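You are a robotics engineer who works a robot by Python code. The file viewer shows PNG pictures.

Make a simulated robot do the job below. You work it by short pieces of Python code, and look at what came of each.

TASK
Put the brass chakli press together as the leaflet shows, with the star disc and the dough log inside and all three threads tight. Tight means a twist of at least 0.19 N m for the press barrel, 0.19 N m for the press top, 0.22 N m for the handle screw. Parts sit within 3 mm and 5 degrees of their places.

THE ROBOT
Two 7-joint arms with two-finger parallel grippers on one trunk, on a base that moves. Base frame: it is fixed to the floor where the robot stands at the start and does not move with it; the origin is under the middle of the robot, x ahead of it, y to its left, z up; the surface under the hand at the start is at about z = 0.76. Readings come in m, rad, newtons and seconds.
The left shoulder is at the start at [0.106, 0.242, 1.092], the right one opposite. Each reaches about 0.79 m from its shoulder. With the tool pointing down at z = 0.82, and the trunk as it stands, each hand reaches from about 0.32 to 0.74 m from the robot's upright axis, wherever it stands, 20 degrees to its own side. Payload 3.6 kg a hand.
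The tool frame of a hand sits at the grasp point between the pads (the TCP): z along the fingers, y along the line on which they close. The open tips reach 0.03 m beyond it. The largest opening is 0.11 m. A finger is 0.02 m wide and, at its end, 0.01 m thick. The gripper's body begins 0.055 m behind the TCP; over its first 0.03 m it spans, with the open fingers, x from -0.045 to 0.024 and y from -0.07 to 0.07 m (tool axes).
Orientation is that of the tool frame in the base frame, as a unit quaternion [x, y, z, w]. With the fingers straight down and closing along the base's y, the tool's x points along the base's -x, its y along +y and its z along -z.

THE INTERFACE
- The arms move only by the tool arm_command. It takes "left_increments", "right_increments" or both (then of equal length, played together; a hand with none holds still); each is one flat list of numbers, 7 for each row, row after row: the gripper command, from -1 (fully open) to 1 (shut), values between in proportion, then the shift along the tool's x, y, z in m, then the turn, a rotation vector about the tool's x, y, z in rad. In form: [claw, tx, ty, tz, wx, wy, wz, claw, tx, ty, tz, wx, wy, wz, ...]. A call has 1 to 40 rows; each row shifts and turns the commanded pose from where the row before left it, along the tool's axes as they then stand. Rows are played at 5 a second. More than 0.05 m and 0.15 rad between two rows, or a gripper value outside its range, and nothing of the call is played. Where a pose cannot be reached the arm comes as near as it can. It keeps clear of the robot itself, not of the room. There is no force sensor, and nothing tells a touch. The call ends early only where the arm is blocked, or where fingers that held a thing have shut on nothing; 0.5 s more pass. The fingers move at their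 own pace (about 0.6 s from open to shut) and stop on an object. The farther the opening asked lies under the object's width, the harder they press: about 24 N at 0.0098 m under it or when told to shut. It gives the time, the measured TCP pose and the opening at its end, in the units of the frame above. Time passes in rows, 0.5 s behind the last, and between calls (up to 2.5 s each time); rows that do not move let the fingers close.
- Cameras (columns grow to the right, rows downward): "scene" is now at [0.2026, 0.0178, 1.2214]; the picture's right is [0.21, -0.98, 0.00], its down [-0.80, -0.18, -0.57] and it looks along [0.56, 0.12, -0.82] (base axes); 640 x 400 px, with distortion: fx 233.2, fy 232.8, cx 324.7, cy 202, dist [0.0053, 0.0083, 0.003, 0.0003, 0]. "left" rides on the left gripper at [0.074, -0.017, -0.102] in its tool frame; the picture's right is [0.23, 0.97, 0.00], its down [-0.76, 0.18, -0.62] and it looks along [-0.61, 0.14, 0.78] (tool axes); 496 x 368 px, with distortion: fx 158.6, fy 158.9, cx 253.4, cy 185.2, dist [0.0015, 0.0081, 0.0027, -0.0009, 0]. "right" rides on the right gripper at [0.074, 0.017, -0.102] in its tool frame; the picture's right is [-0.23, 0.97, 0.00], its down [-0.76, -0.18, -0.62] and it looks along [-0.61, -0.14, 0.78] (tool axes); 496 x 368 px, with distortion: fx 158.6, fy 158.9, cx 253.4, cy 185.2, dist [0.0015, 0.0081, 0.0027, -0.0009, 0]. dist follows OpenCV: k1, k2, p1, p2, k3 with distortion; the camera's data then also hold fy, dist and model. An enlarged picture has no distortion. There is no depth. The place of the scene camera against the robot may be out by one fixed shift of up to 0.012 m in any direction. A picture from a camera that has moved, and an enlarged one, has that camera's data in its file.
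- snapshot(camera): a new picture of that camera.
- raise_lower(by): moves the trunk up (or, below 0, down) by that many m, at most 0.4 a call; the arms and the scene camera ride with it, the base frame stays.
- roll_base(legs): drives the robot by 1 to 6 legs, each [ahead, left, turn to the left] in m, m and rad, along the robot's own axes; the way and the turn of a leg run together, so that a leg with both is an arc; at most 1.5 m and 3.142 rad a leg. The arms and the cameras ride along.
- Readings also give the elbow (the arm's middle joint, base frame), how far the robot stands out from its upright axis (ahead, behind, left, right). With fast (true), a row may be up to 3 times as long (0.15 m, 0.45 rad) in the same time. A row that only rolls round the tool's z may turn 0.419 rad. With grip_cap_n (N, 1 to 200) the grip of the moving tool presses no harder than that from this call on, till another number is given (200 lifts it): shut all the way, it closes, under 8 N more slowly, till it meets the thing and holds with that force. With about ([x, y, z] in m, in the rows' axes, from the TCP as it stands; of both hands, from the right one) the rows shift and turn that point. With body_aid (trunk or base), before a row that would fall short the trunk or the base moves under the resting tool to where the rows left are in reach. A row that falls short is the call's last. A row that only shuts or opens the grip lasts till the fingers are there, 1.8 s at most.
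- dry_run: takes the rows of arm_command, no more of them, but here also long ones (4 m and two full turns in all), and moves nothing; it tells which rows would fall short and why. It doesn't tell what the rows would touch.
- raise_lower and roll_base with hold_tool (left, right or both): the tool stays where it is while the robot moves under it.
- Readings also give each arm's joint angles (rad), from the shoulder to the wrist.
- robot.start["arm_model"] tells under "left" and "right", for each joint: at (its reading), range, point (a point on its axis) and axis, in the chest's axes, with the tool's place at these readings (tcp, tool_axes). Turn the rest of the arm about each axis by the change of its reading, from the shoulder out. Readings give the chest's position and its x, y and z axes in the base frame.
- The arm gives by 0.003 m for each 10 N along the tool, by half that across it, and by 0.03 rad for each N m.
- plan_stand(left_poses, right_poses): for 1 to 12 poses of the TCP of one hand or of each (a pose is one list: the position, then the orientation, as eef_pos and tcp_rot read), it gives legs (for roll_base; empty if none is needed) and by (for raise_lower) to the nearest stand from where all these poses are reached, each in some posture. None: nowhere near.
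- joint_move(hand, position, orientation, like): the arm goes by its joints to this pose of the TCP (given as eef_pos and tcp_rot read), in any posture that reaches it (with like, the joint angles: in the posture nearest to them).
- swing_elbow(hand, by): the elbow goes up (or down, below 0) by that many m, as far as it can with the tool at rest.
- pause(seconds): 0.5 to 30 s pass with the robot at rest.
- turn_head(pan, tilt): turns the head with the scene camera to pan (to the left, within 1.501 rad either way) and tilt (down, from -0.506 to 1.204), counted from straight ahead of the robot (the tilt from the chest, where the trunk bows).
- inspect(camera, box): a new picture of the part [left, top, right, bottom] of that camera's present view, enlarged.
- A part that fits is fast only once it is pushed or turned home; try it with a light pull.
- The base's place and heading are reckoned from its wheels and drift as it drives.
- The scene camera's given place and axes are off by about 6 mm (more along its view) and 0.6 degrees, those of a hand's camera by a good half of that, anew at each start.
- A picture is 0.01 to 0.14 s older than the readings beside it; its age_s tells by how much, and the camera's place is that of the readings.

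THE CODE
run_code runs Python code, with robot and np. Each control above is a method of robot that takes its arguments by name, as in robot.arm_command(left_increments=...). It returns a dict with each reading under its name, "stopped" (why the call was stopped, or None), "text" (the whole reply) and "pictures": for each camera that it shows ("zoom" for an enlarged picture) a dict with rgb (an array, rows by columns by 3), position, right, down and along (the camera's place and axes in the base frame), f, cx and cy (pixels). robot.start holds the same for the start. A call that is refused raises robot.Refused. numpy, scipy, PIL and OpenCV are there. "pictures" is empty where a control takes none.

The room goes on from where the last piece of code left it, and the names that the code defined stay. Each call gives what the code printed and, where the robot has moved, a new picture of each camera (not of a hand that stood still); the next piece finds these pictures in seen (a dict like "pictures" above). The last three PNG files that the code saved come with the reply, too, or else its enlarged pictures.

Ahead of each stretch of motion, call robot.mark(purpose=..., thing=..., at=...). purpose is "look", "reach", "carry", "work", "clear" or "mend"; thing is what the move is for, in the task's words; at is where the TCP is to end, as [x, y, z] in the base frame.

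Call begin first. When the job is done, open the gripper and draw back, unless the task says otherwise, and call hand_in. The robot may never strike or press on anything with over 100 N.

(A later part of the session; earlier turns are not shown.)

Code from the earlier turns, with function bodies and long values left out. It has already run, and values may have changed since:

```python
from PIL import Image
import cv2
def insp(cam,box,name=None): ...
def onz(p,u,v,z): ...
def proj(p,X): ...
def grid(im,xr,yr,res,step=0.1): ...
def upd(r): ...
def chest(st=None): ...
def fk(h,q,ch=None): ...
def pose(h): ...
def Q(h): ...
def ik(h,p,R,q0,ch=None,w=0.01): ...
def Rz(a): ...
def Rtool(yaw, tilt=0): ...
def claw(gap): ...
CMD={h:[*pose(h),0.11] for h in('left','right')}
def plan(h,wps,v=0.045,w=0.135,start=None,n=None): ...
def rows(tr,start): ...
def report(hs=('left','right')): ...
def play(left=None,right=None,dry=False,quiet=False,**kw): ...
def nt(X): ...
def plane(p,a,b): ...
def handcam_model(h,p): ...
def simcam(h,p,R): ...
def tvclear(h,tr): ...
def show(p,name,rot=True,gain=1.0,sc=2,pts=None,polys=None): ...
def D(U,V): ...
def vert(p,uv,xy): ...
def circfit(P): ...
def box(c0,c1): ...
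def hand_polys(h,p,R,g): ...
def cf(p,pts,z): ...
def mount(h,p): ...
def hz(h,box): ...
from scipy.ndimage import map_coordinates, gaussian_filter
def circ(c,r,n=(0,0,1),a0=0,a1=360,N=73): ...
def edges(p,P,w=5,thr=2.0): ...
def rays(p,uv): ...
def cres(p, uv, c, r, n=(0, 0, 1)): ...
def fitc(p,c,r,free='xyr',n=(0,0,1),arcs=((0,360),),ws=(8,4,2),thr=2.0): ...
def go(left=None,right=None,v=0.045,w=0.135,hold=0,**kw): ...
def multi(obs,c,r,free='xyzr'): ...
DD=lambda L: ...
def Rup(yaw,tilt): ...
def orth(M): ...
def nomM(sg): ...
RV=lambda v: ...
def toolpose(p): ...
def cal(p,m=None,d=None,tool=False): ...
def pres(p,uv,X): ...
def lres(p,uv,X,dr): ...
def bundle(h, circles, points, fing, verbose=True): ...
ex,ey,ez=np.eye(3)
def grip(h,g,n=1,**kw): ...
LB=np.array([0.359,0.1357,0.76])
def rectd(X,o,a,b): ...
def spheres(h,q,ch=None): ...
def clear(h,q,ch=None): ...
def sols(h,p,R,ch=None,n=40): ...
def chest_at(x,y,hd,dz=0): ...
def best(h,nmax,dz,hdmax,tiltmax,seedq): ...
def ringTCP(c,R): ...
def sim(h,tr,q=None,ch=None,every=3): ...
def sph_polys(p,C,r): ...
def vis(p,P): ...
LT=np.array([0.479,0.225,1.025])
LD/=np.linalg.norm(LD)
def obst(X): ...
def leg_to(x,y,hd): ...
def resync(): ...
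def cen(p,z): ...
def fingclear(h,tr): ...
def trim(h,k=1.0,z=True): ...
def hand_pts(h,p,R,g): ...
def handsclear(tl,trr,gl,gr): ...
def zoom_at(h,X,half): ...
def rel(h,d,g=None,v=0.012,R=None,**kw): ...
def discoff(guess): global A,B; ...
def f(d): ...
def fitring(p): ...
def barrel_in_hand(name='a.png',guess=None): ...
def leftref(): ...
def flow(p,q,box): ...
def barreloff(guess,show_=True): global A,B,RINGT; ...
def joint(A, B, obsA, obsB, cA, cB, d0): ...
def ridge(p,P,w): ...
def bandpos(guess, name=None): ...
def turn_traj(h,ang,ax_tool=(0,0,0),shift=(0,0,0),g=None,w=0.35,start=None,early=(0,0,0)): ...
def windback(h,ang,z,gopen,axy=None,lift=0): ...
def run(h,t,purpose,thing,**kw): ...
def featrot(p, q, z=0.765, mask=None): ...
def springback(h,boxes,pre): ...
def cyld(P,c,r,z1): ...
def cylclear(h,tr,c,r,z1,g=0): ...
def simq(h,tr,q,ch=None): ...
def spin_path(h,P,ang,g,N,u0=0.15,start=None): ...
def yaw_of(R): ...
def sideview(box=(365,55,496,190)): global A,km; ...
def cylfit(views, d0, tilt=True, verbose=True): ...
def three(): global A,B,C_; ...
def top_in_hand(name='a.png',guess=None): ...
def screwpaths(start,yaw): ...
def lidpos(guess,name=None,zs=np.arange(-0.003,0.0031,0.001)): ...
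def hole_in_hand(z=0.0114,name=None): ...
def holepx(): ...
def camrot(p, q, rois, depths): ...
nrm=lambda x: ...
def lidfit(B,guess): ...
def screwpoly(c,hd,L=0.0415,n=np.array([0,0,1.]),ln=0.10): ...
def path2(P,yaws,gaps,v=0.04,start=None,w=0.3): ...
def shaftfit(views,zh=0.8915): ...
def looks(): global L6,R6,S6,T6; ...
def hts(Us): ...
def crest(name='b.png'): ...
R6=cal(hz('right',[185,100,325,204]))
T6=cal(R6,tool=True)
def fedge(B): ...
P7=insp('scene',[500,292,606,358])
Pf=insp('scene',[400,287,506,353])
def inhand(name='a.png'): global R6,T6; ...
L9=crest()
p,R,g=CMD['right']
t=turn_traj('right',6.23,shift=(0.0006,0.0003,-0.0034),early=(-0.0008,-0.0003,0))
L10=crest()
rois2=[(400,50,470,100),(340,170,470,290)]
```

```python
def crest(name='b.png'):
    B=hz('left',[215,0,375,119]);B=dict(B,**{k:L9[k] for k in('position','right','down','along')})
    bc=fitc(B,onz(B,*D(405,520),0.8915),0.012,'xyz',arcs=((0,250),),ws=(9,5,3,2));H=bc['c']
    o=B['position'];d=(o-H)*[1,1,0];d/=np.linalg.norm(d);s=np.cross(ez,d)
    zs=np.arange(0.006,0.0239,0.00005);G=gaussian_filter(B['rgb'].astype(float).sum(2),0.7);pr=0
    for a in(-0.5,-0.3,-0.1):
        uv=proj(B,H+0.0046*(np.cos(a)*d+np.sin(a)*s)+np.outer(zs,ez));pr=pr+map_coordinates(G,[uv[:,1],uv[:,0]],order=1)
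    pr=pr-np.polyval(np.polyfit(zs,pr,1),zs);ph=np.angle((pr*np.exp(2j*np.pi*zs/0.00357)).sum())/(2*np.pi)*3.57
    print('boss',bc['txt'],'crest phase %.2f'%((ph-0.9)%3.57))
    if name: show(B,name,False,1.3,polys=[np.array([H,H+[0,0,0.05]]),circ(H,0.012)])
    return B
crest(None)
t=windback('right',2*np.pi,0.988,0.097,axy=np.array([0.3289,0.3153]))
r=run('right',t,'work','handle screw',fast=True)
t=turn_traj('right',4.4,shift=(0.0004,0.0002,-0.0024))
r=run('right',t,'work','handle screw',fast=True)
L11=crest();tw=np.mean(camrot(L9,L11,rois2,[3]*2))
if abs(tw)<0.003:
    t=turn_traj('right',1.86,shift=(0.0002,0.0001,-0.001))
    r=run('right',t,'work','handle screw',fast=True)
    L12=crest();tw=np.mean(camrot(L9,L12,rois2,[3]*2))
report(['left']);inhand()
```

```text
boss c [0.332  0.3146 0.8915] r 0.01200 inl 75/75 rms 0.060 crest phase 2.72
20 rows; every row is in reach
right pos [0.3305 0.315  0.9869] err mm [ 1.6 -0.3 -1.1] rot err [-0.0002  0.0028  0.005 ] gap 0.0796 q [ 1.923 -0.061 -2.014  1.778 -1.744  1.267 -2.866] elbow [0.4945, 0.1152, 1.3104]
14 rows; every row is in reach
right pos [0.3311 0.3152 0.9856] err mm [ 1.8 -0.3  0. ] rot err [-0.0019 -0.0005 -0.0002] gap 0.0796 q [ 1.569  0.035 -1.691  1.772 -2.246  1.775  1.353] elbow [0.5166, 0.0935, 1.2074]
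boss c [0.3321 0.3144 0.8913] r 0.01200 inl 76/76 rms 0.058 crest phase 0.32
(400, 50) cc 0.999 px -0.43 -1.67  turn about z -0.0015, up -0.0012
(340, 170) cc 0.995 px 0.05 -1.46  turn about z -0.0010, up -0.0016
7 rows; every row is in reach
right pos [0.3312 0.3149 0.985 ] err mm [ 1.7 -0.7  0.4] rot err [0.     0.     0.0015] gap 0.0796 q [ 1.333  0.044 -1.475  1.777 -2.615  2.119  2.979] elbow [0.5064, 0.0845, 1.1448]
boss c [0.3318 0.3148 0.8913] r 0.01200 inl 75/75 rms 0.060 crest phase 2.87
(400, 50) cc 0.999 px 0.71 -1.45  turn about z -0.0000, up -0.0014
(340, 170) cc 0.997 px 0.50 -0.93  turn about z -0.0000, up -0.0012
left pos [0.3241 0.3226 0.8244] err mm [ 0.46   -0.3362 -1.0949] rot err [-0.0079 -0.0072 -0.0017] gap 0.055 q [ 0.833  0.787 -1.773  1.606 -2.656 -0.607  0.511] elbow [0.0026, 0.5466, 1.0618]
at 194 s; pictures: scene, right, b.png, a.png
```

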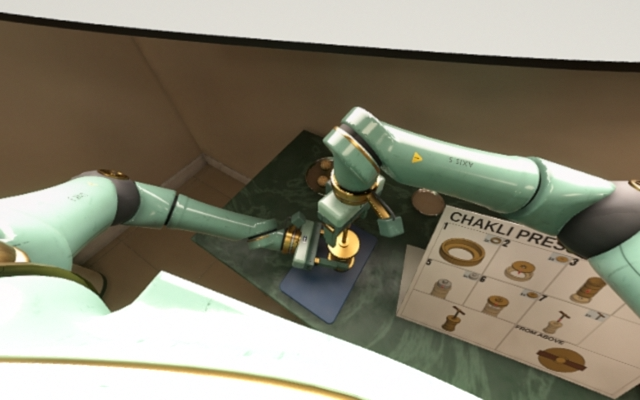

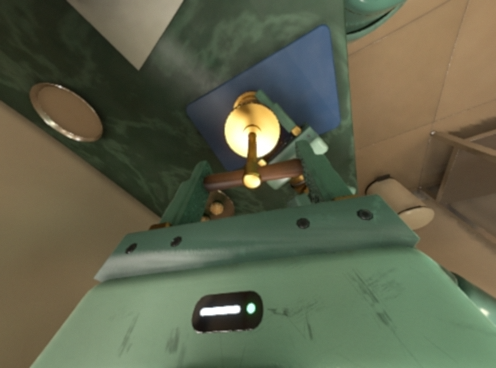

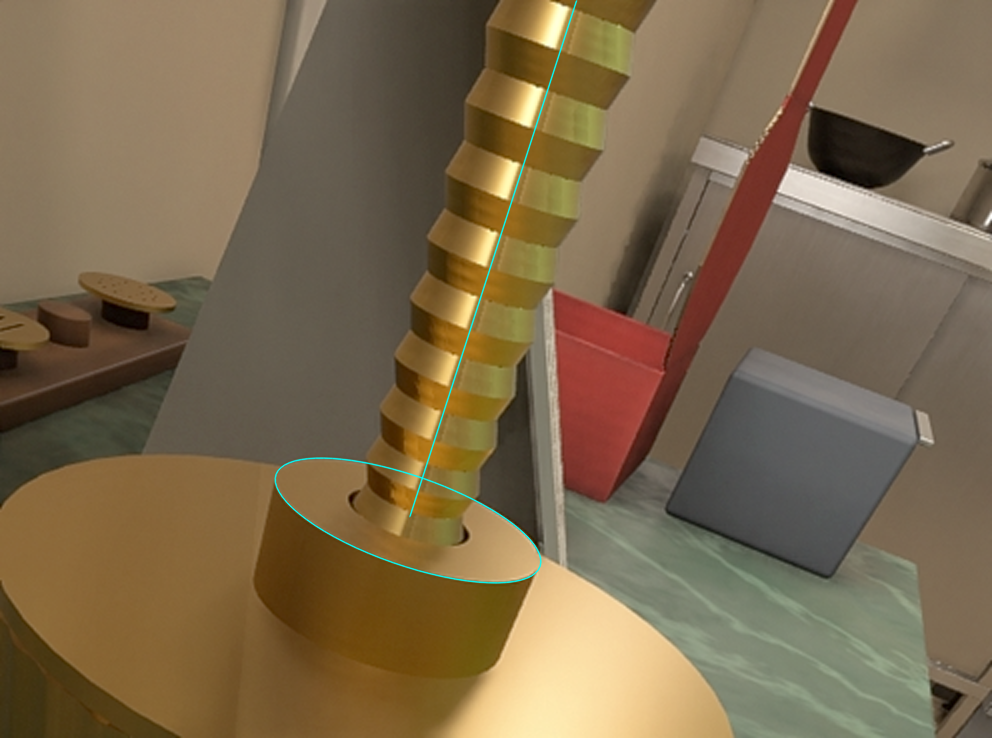

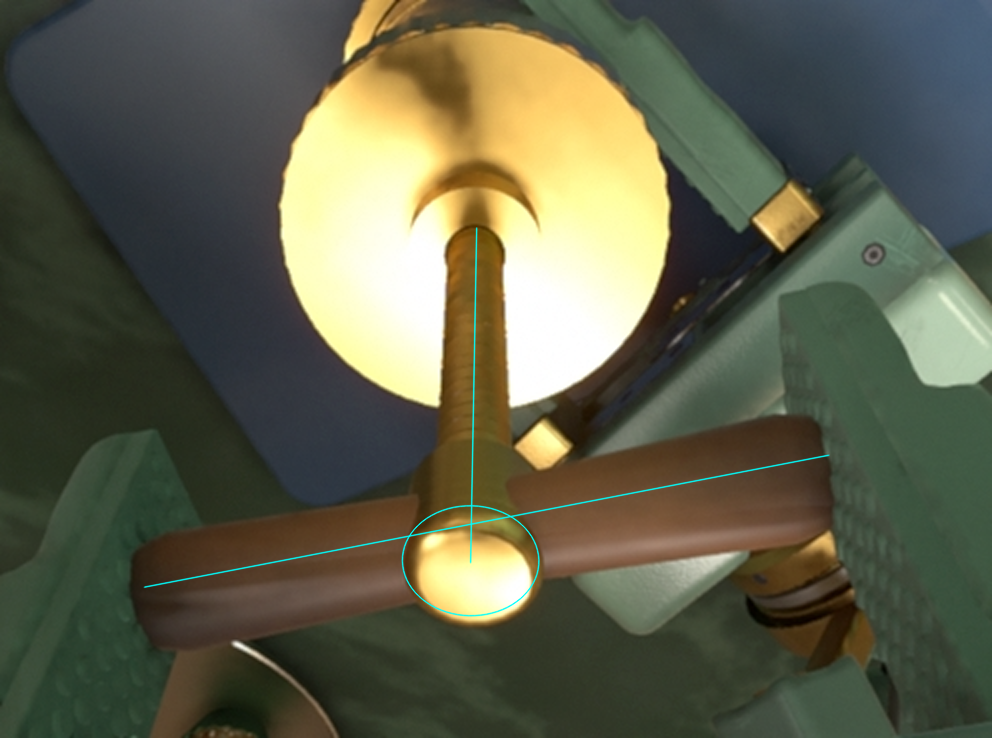

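```python
t=windback('right',2*np.pi,0.9847,0.097,axy=np.array([0.3290,0.3160]))
r=run('right',t,'work','handle screw',fast=True)
L13=crest(None)
for a_ in(2.0,1.5,1.4,1.36):
    t=turn_traj('right',a_,shift=(0.0001*a_,0,-0.00055*a_),w=0.3)
    r=run('right',t,'work','handle screw',fast=True)
    L14=crest();tw=np.mean(camrot(L13,L14,rois2,[3]*2))
    if abs(tw)>0.003: break
report(['left']);inhand()
```

```text
20 rows; every row is in reach
right pos [0.3297 0.3148 0.9857] err mm [ 0.7 -1.2  1. ] rot err [-0.0005  0.0056  0.0059] gap 0.0796 q [ 1.923 -0.068 -2.021  1.777 -1.738  1.258 -2.885] elbow [0.4916, 0.1126, 1.308]
boss c [0.3316 0.3149 0.8913] r 0.01200 inl 75/76 rms 0.059 crest phase 2.87
8 rows; every row is in reach
right pos [0.3298 0.3156 0.9848] err mm [ 0.6 -0.4  1.2] rot err [ 0.0057 -0.0027  0.0014] gap 0.0796 q [ 1.808 -0.021 -1.918  1.778 -1.913  1.415 -0.909] elbow [0.5059, 0.107, 1.2778]
boss c [0.3319 0.3148 0.8912] r 0.01200 inl 72/72 rms 0.048 crest phase 1.77
(400, 50) cc 0.999 px 0.33 0.55  turn about z 0.0007, up 0.0003
(340, 170) cc 0.998 px 0.22 0.39  turn about z 0.0006, up 0.0003
7 rows; every row is in reach
right pos [0.3302 0.3178 0.9827] err mm [ 0.85   1.8   -0.075] rot err [ 0.0021 -0.0087 -0.004 ] gap 0.0796 q [ 1.677  0.014 -1.799  1.77  -2.098  1.611  0.517] elbow [0.5165, 0.1009, 1.2388]
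boss c [0.3321 0.3145 0.8911] r 0.01200 inl 73/74 rms 0.051 crest phase 1.05
(400, 50) cc 0.999 px 0.40 -0.32  turn about z 0.0003, up -0.0004
(340, 170) cc 0.998 px 0.32 -0.16  turn about z 0.0003, up -0.0003
6 rows; every row is in reach
right pos [0.3317 0.3146 0.9822] err mm [ 2.21  -1.4    0.195] rot err [-0.004   0.     -0.0015] gap 0.0796 q [ 1.511  0.044 -1.646  1.77  -2.325  1.847  1.785] elbow [0.5157, 0.0943, 1.1892]
boss c [0.3321 0.3145 0.8911] r 0.01200 inl 80/80 rms 0.057 crest phase 0.25
(400, 50) cc 0.999 px 0.56 -1.41  turn about z -0.0002, up -0.0013
(340, 170) cc 0.996 px 0.51 -1.03  turn about z -0.0001, up -0.0013
6 rows; every row is in reach
right pos [0.3305 0.3152 0.9836] err mm [ 0.874 -0.8    2.343] rot err [-0.0044  0.001  -0.0017] gap 0.0796 q [ 1.335  0.04  -1.484  1.77  -2.604  2.108  2.967] elbow [0.5034, 0.0864, 1.1447]
boss c [0.3317 0.3149 0.8912] r 0.01200 inl 77/77 rms 0.056 crest phase 3.07
(400, 50) cc 0.999 px 0.37 -1.03  turn about z -0.0002, up -0.0009
(340, 170) cc 0.997 px 0.24 -0.66  turn about z -0.0002, up -0.0008
left pos [0.3228 0.324  0.826 ] err mm [-0.84    1.0638  0.5051] rot err [-0.0061 -0.0062 -0.0036] gap 0.0552 q [ 0.834  0.789 -1.775  1.609 -2.656 -0.606  0.511] elbow [-0.0001, 0.5448, 1.0613]
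at 205 s; pictures: scene, b.png, a.png
```

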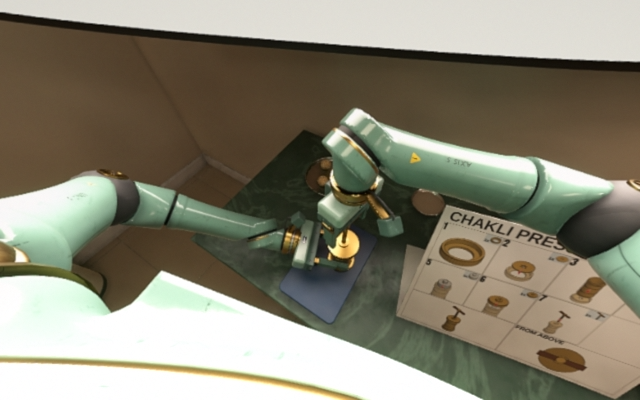

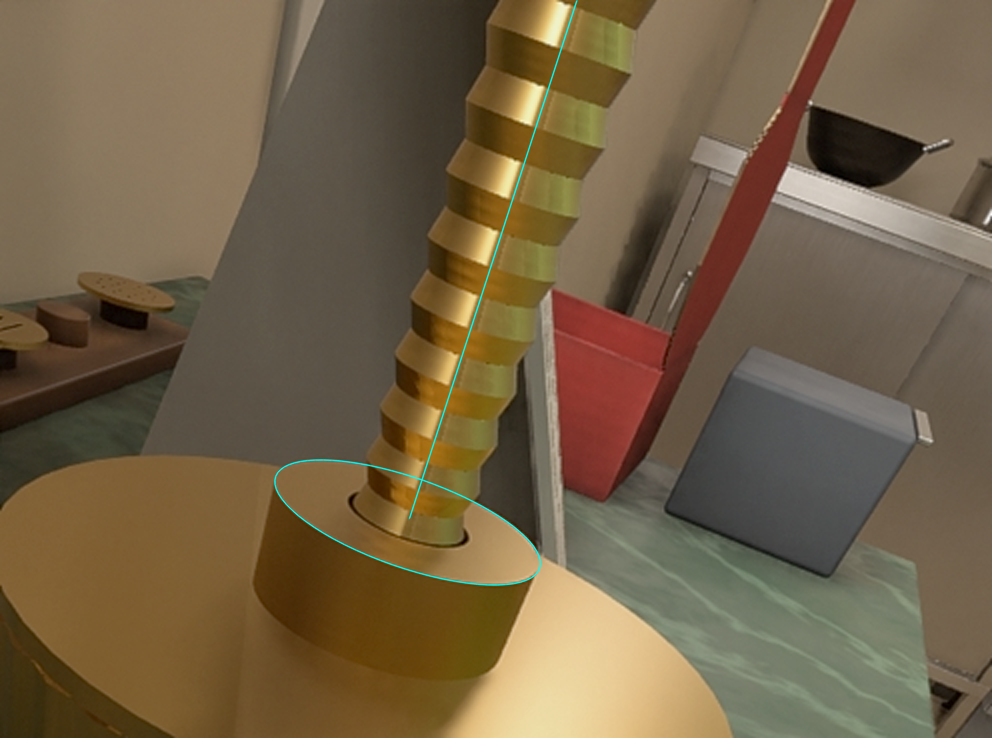

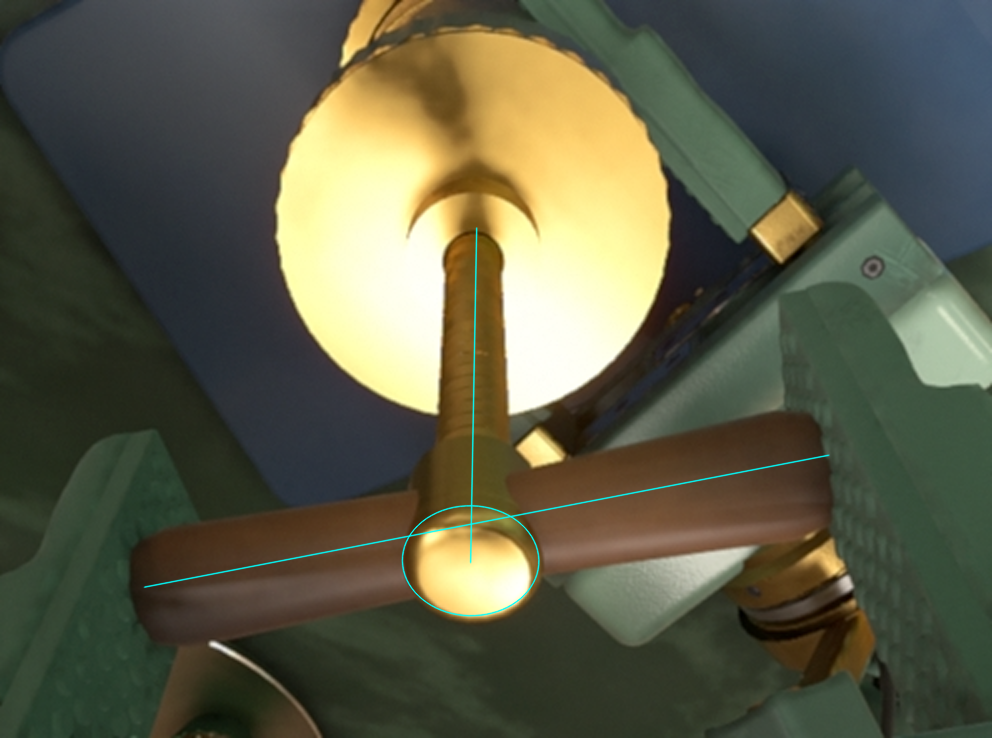

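```python
t=windback('right',2*np.pi,0.9813,0.097,axy=np.array([0.3290,0.3162]))
r=run('right',t,'work','handle screw',fast=True)
L13=crest(None)
for a_ in(1.5,1.5,1.6,1.68):
    t=turn_traj('right',a_,shift=(0.0001*a_,0,-0.0005*a_),w=0.3)
    r=run('right',t,'work','handle screw',fast=True)
    L14=crest();tw=np.mean(camrot(L13,L14,rois2,[3]*2))
    if abs(tw)>0.003: break
report(['left']);inhand()
```

```text
20 rows; every row is in reach
right pos [0.3298 0.3147 0.9805] err mm [ 0.8 -1.5 -0.8] rot err [-0.0018  0.0041  0.0039] gap 0.0796 q [ 1.916 -0.072 -2.03   1.768 -1.738  1.25  -2.909] elbow [0.4919, 0.1153, 1.3044]
boss c [0.332  0.3147 0.8911] r 0.01200 inl 71/71 rms 0.051 crest phase 3.10
7 rows; every row is in reach
right pos [0.3288 0.3133 0.9819] err mm [-0.35 -2.9   1.35] rot err [0.0012 0.0062 0.0161] gap 0.0796 q [ 1.843 -0.035 -1.96   1.777 -1.852  1.353 -1.433] elbow [0.5009, 0.1127, 1.2873]
boss c [0.3325 0.3141 0.8915] r 0.01200 inl 77/77 rms 0.060 crest phase 2.46
(400, 50) cc 0.999 px -7.43 -2.19  turn about z -0.0099, up 0.0004
(340, 170) cc 0.996 px -7.02 -2.32  turn about z -0.0109, up 0.0006
left pos [0.3214 0.3214 0.8268] err mm [-2.24   -1.5362  1.3051] rot err [-0.0054 -0.0062 -0.0113] gap 0.0556 q [ 0.841  0.787 -1.782  1.607 -2.66  -0.613  0.52 ] elbow [0.0035, 0.5458, 1.0617]
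at 212 s; pictures: scene, right, b.png, a.png
```

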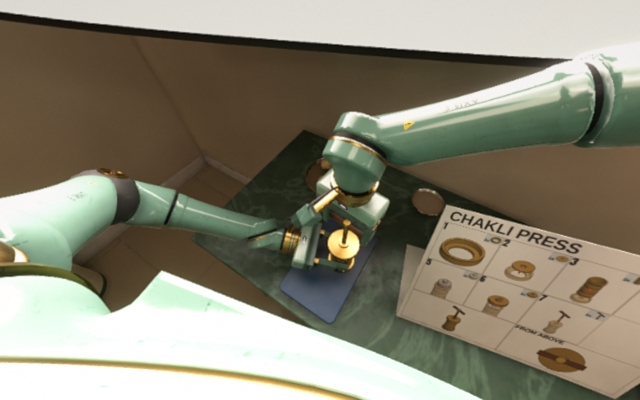

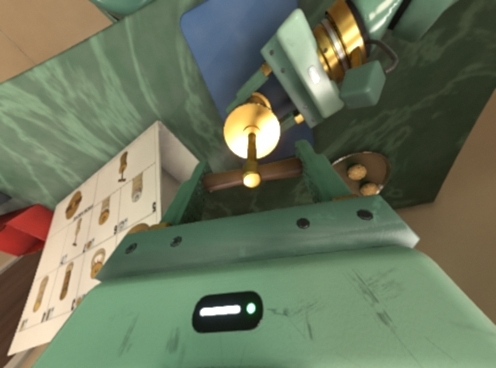

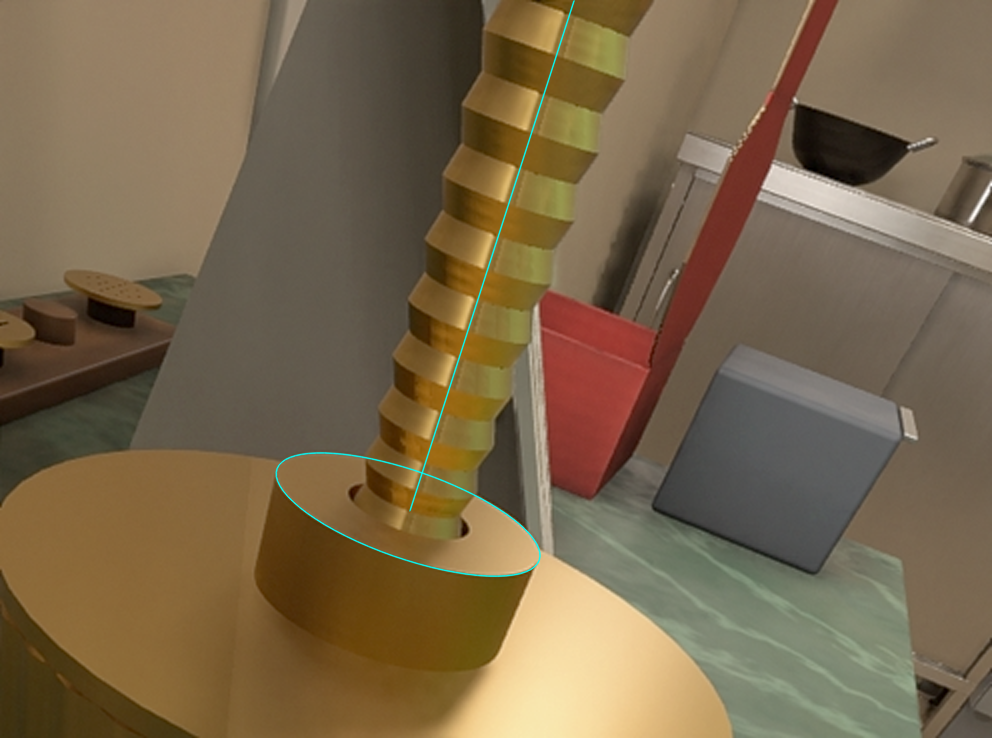

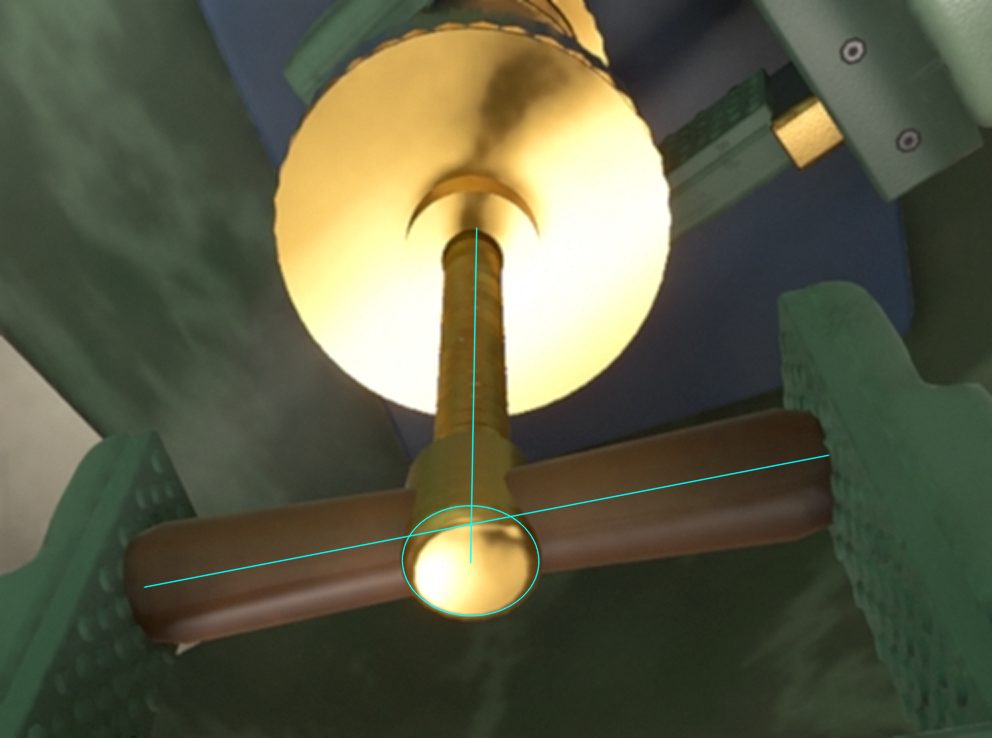

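```python
sc=seen['scene'];print([onz(sc,u,v,0.0).round(2) for u,v in((205,165),(150,187),(250,178))])
pl,Rl,_=CMD['left'];pr_,Rr,_=CMD['right']
tl=[(pl,Rl,0.085)]*3+plan('left',[(pl-Rl[:,2]*0.075,None,0.085),(pl-Rl[:,2]*0.125+[0,0,0.02],None,0.085)],start=(pl,Rl,0.085),v=0.03)
tr_=[(pr_,Rr,0.0)]*2+[(pr_,Rr,0.10)]*3+plan('right',[(pr_+[0,0,0.05],None,0.10),(pr_+[0.02,-0.04,0.09],None,0.10)],start=(pr_,Rr,0.10),v=0.03)
simq('left',tl,Q('left'));simq('right',tr_,Q('right'))
print(cylclear('left',tl,(0.331,0.316),0.0355,0.79),cylclear('left',tl,(0.331,0.316),0.028,0.89),fingclear('right',tr_))
play(left=tl,right=tr_,dry=True);
p=insp('scene',[300,205,406,285]);show(p,'a.png',False,1.3)
```

```text
[array([0.11, 1.75, 0.  ]), array([-0.3 ,  1.76,  0.  ]), array([0.35, 1.43, 0.  ])]
   left [0.237 0.409 0.871] [ 0.94  1.13 -1.86  1.74 -2.71 -0.84  0.69] e0.000 j6min 0.60 margin [1.99 1.19 0.7  0.77 0.15 2.03 2.31] {'leaf': 0.208, 'tv': 0.224, 'wall': 0.347} [-0.08  0.58  1.13]
   right [0.349 0.276 1.071] [ 2.03  0.14 -1.84  1.95 -1.74  1.48 -1.5 ] e0.000 j6min 1.36 margin [0.94 0.36 0.6  0.56 1.01 1.39 1.51] {'leaf': 0.116, 'tv': 0.128, 'wall': 0.263} [0.52 0.06 1.35]
[0.022, 0.022, 0.022, 0.022, 0.029, 0.046, 0.069, 0.091, 0.102] [0.014, 0.014, 0.014, 0.014, 0.019, 0.036, 0.056, 0.073, 0.081] [0.11, 0.11, 0.108, 0.108, 0.108, 0.11, 0.116, 0.115, 0.106, 0.101]
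10 rows; every row is in reach
at 212 s; pictures: scene, a.png
```

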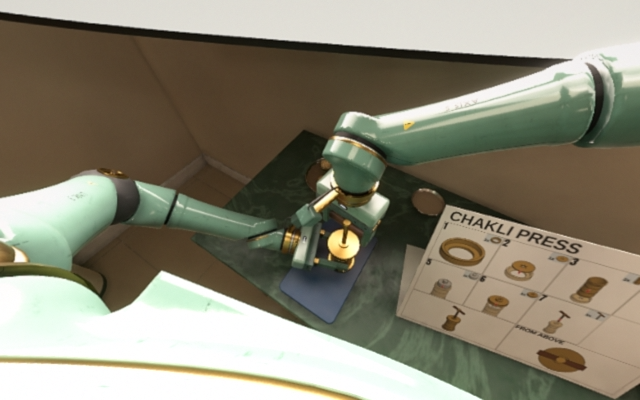

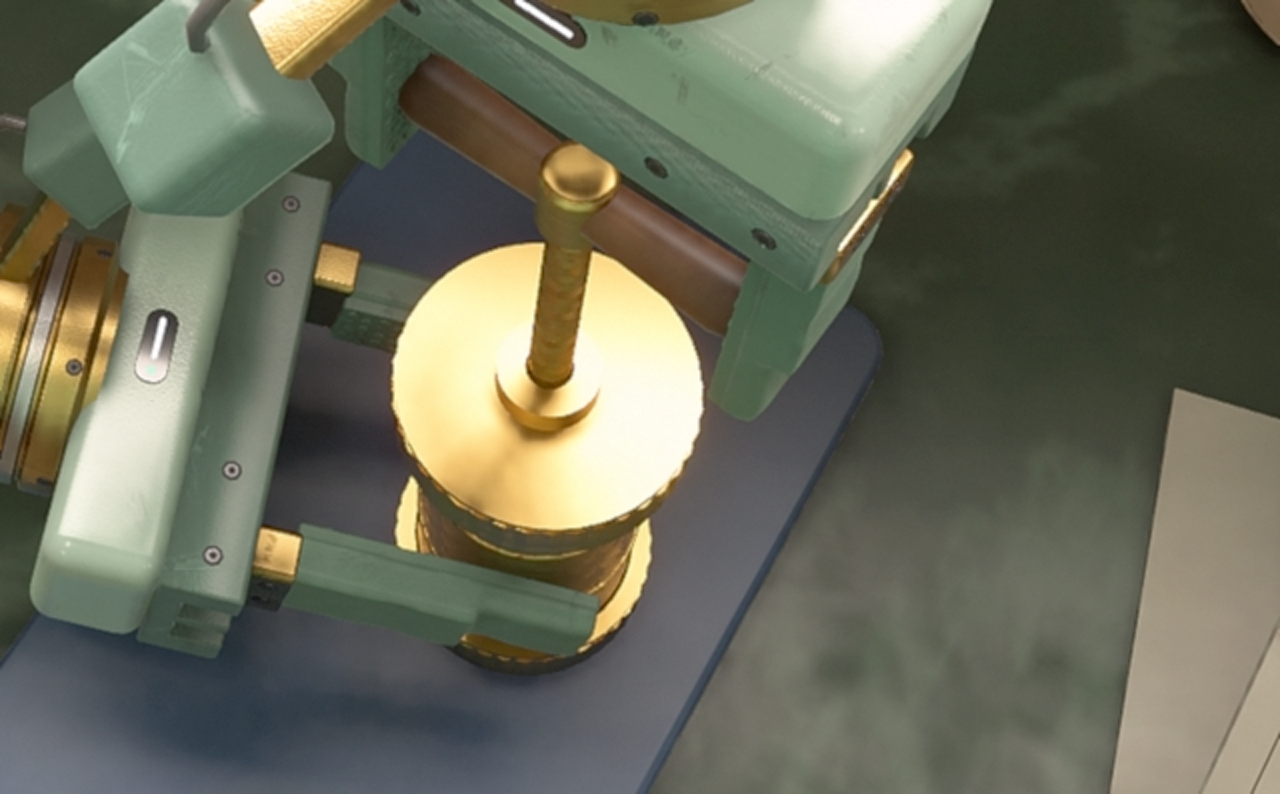

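```python
tl=[(pl,Rl,0.085)]*3+tl[3:]
tr_=[(pr_,Rr,0.0)]+[(pr_,Rr,0.10)]*2+tr_[5:]
robot.mark(purpose='clear',thing='chakli press',at=[float(x) for x in tr_[-1][0]])
r=play(left=tl,right=tr_)
Lf=cal(hz('left',[120,30,390,230]));show(Lf,'a.png',False,1.3)
p=insp('scene',[290,205,406,290]);show(p,'b.png',False,1.3)
Rf=cal(hz('right',[185,50,325,154]));show(Rf,'c.png',False,1.1)
```

```text
left pos [0.2362 0.4097 0.8714] err mm [-0.3482  0.9466 -0.0839] rot err [-0.0065 -0.0047  0.0011] gap 0.0852 q [ 1.059  1.115 -2.021  1.74  -2.585 -0.871  0.607] elbow [-0.0671, 0.5806, 1.1419]
right pos [0.3525 0.2753 1.0704] err mm [ 3.35 -0.9  -0.15] rot err [-0.0037 -0.0025  0.0079] gap 0.0997 q [ 2.03   0.141 -1.848  1.957 -1.735  1.473 -1.504] elbow [0.5246, 0.0592, 1.3471]
at 215 s; pictures: scene, right, left, a.png, b.png, c.png
```

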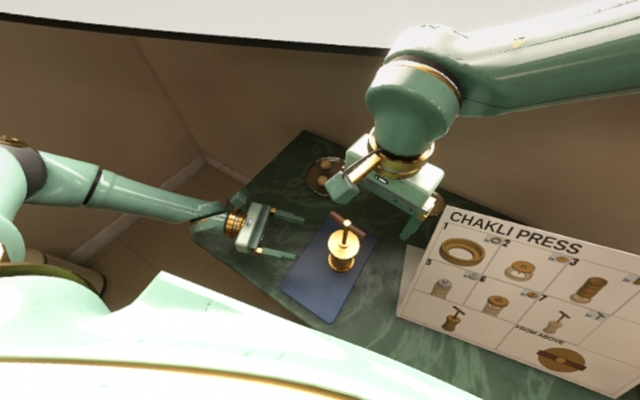

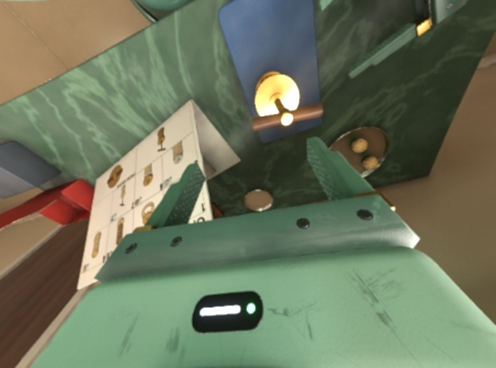

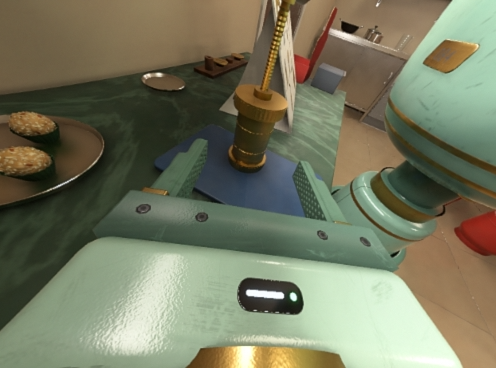

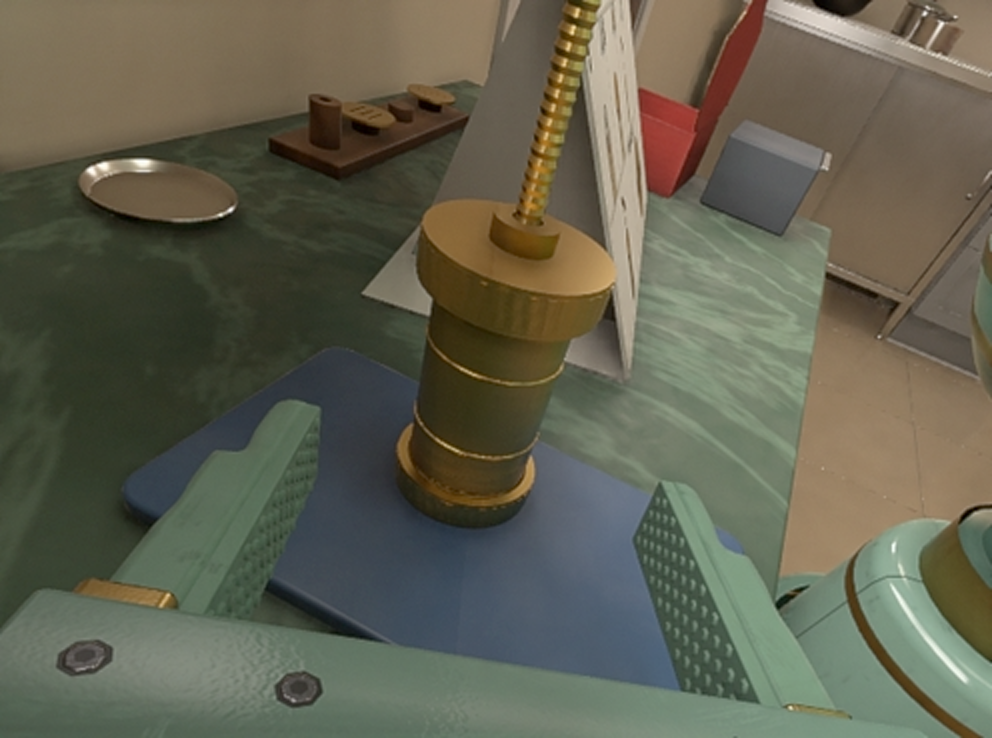

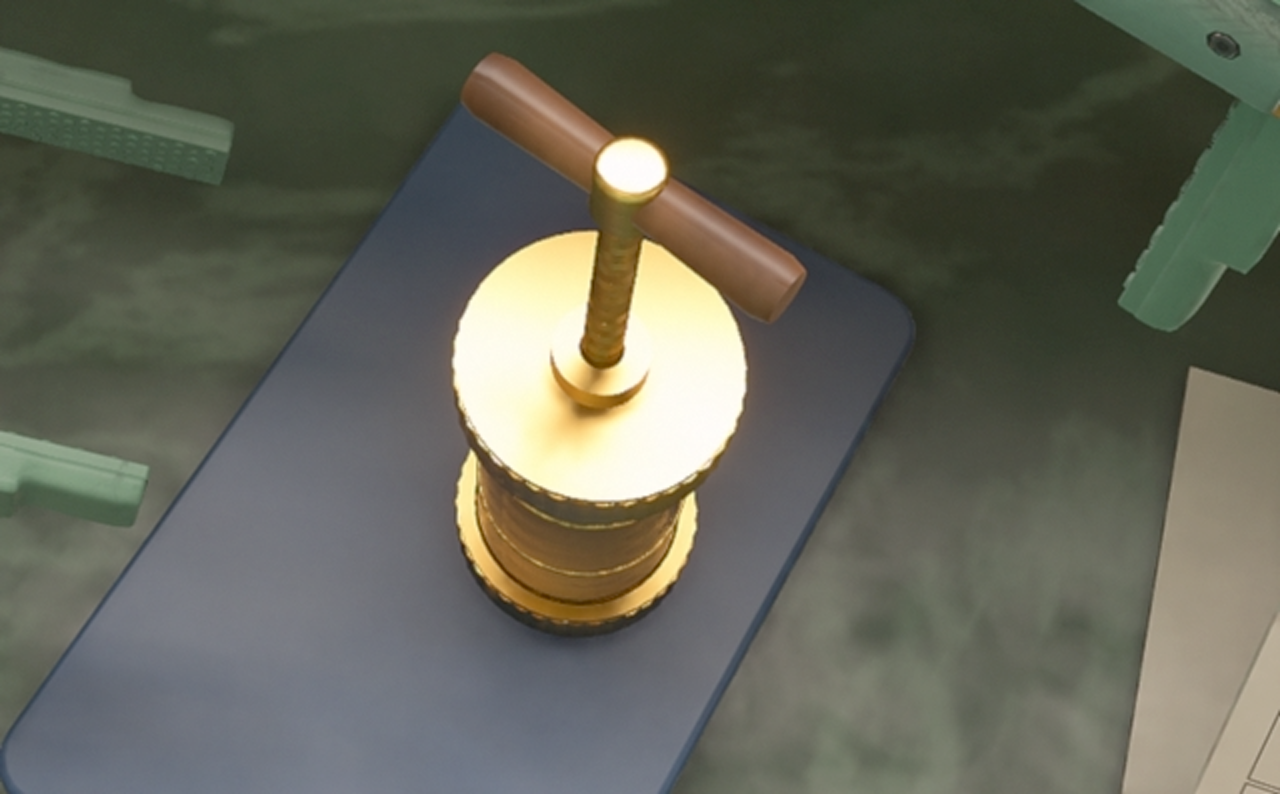

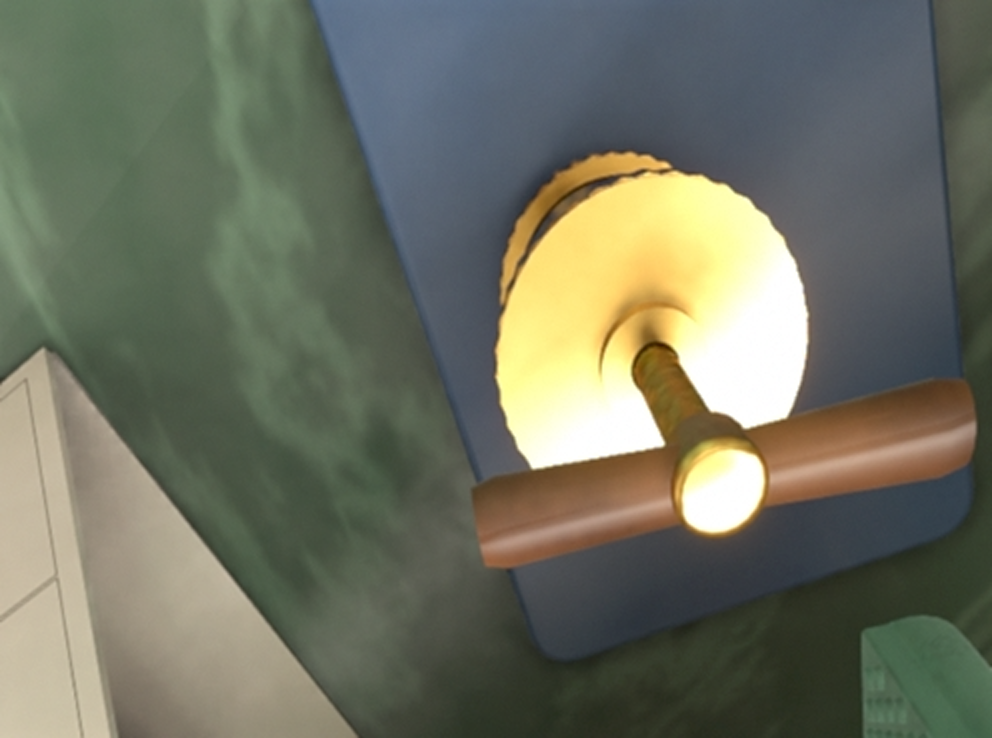

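Request:
hand_in()

```text
Handed in.
```

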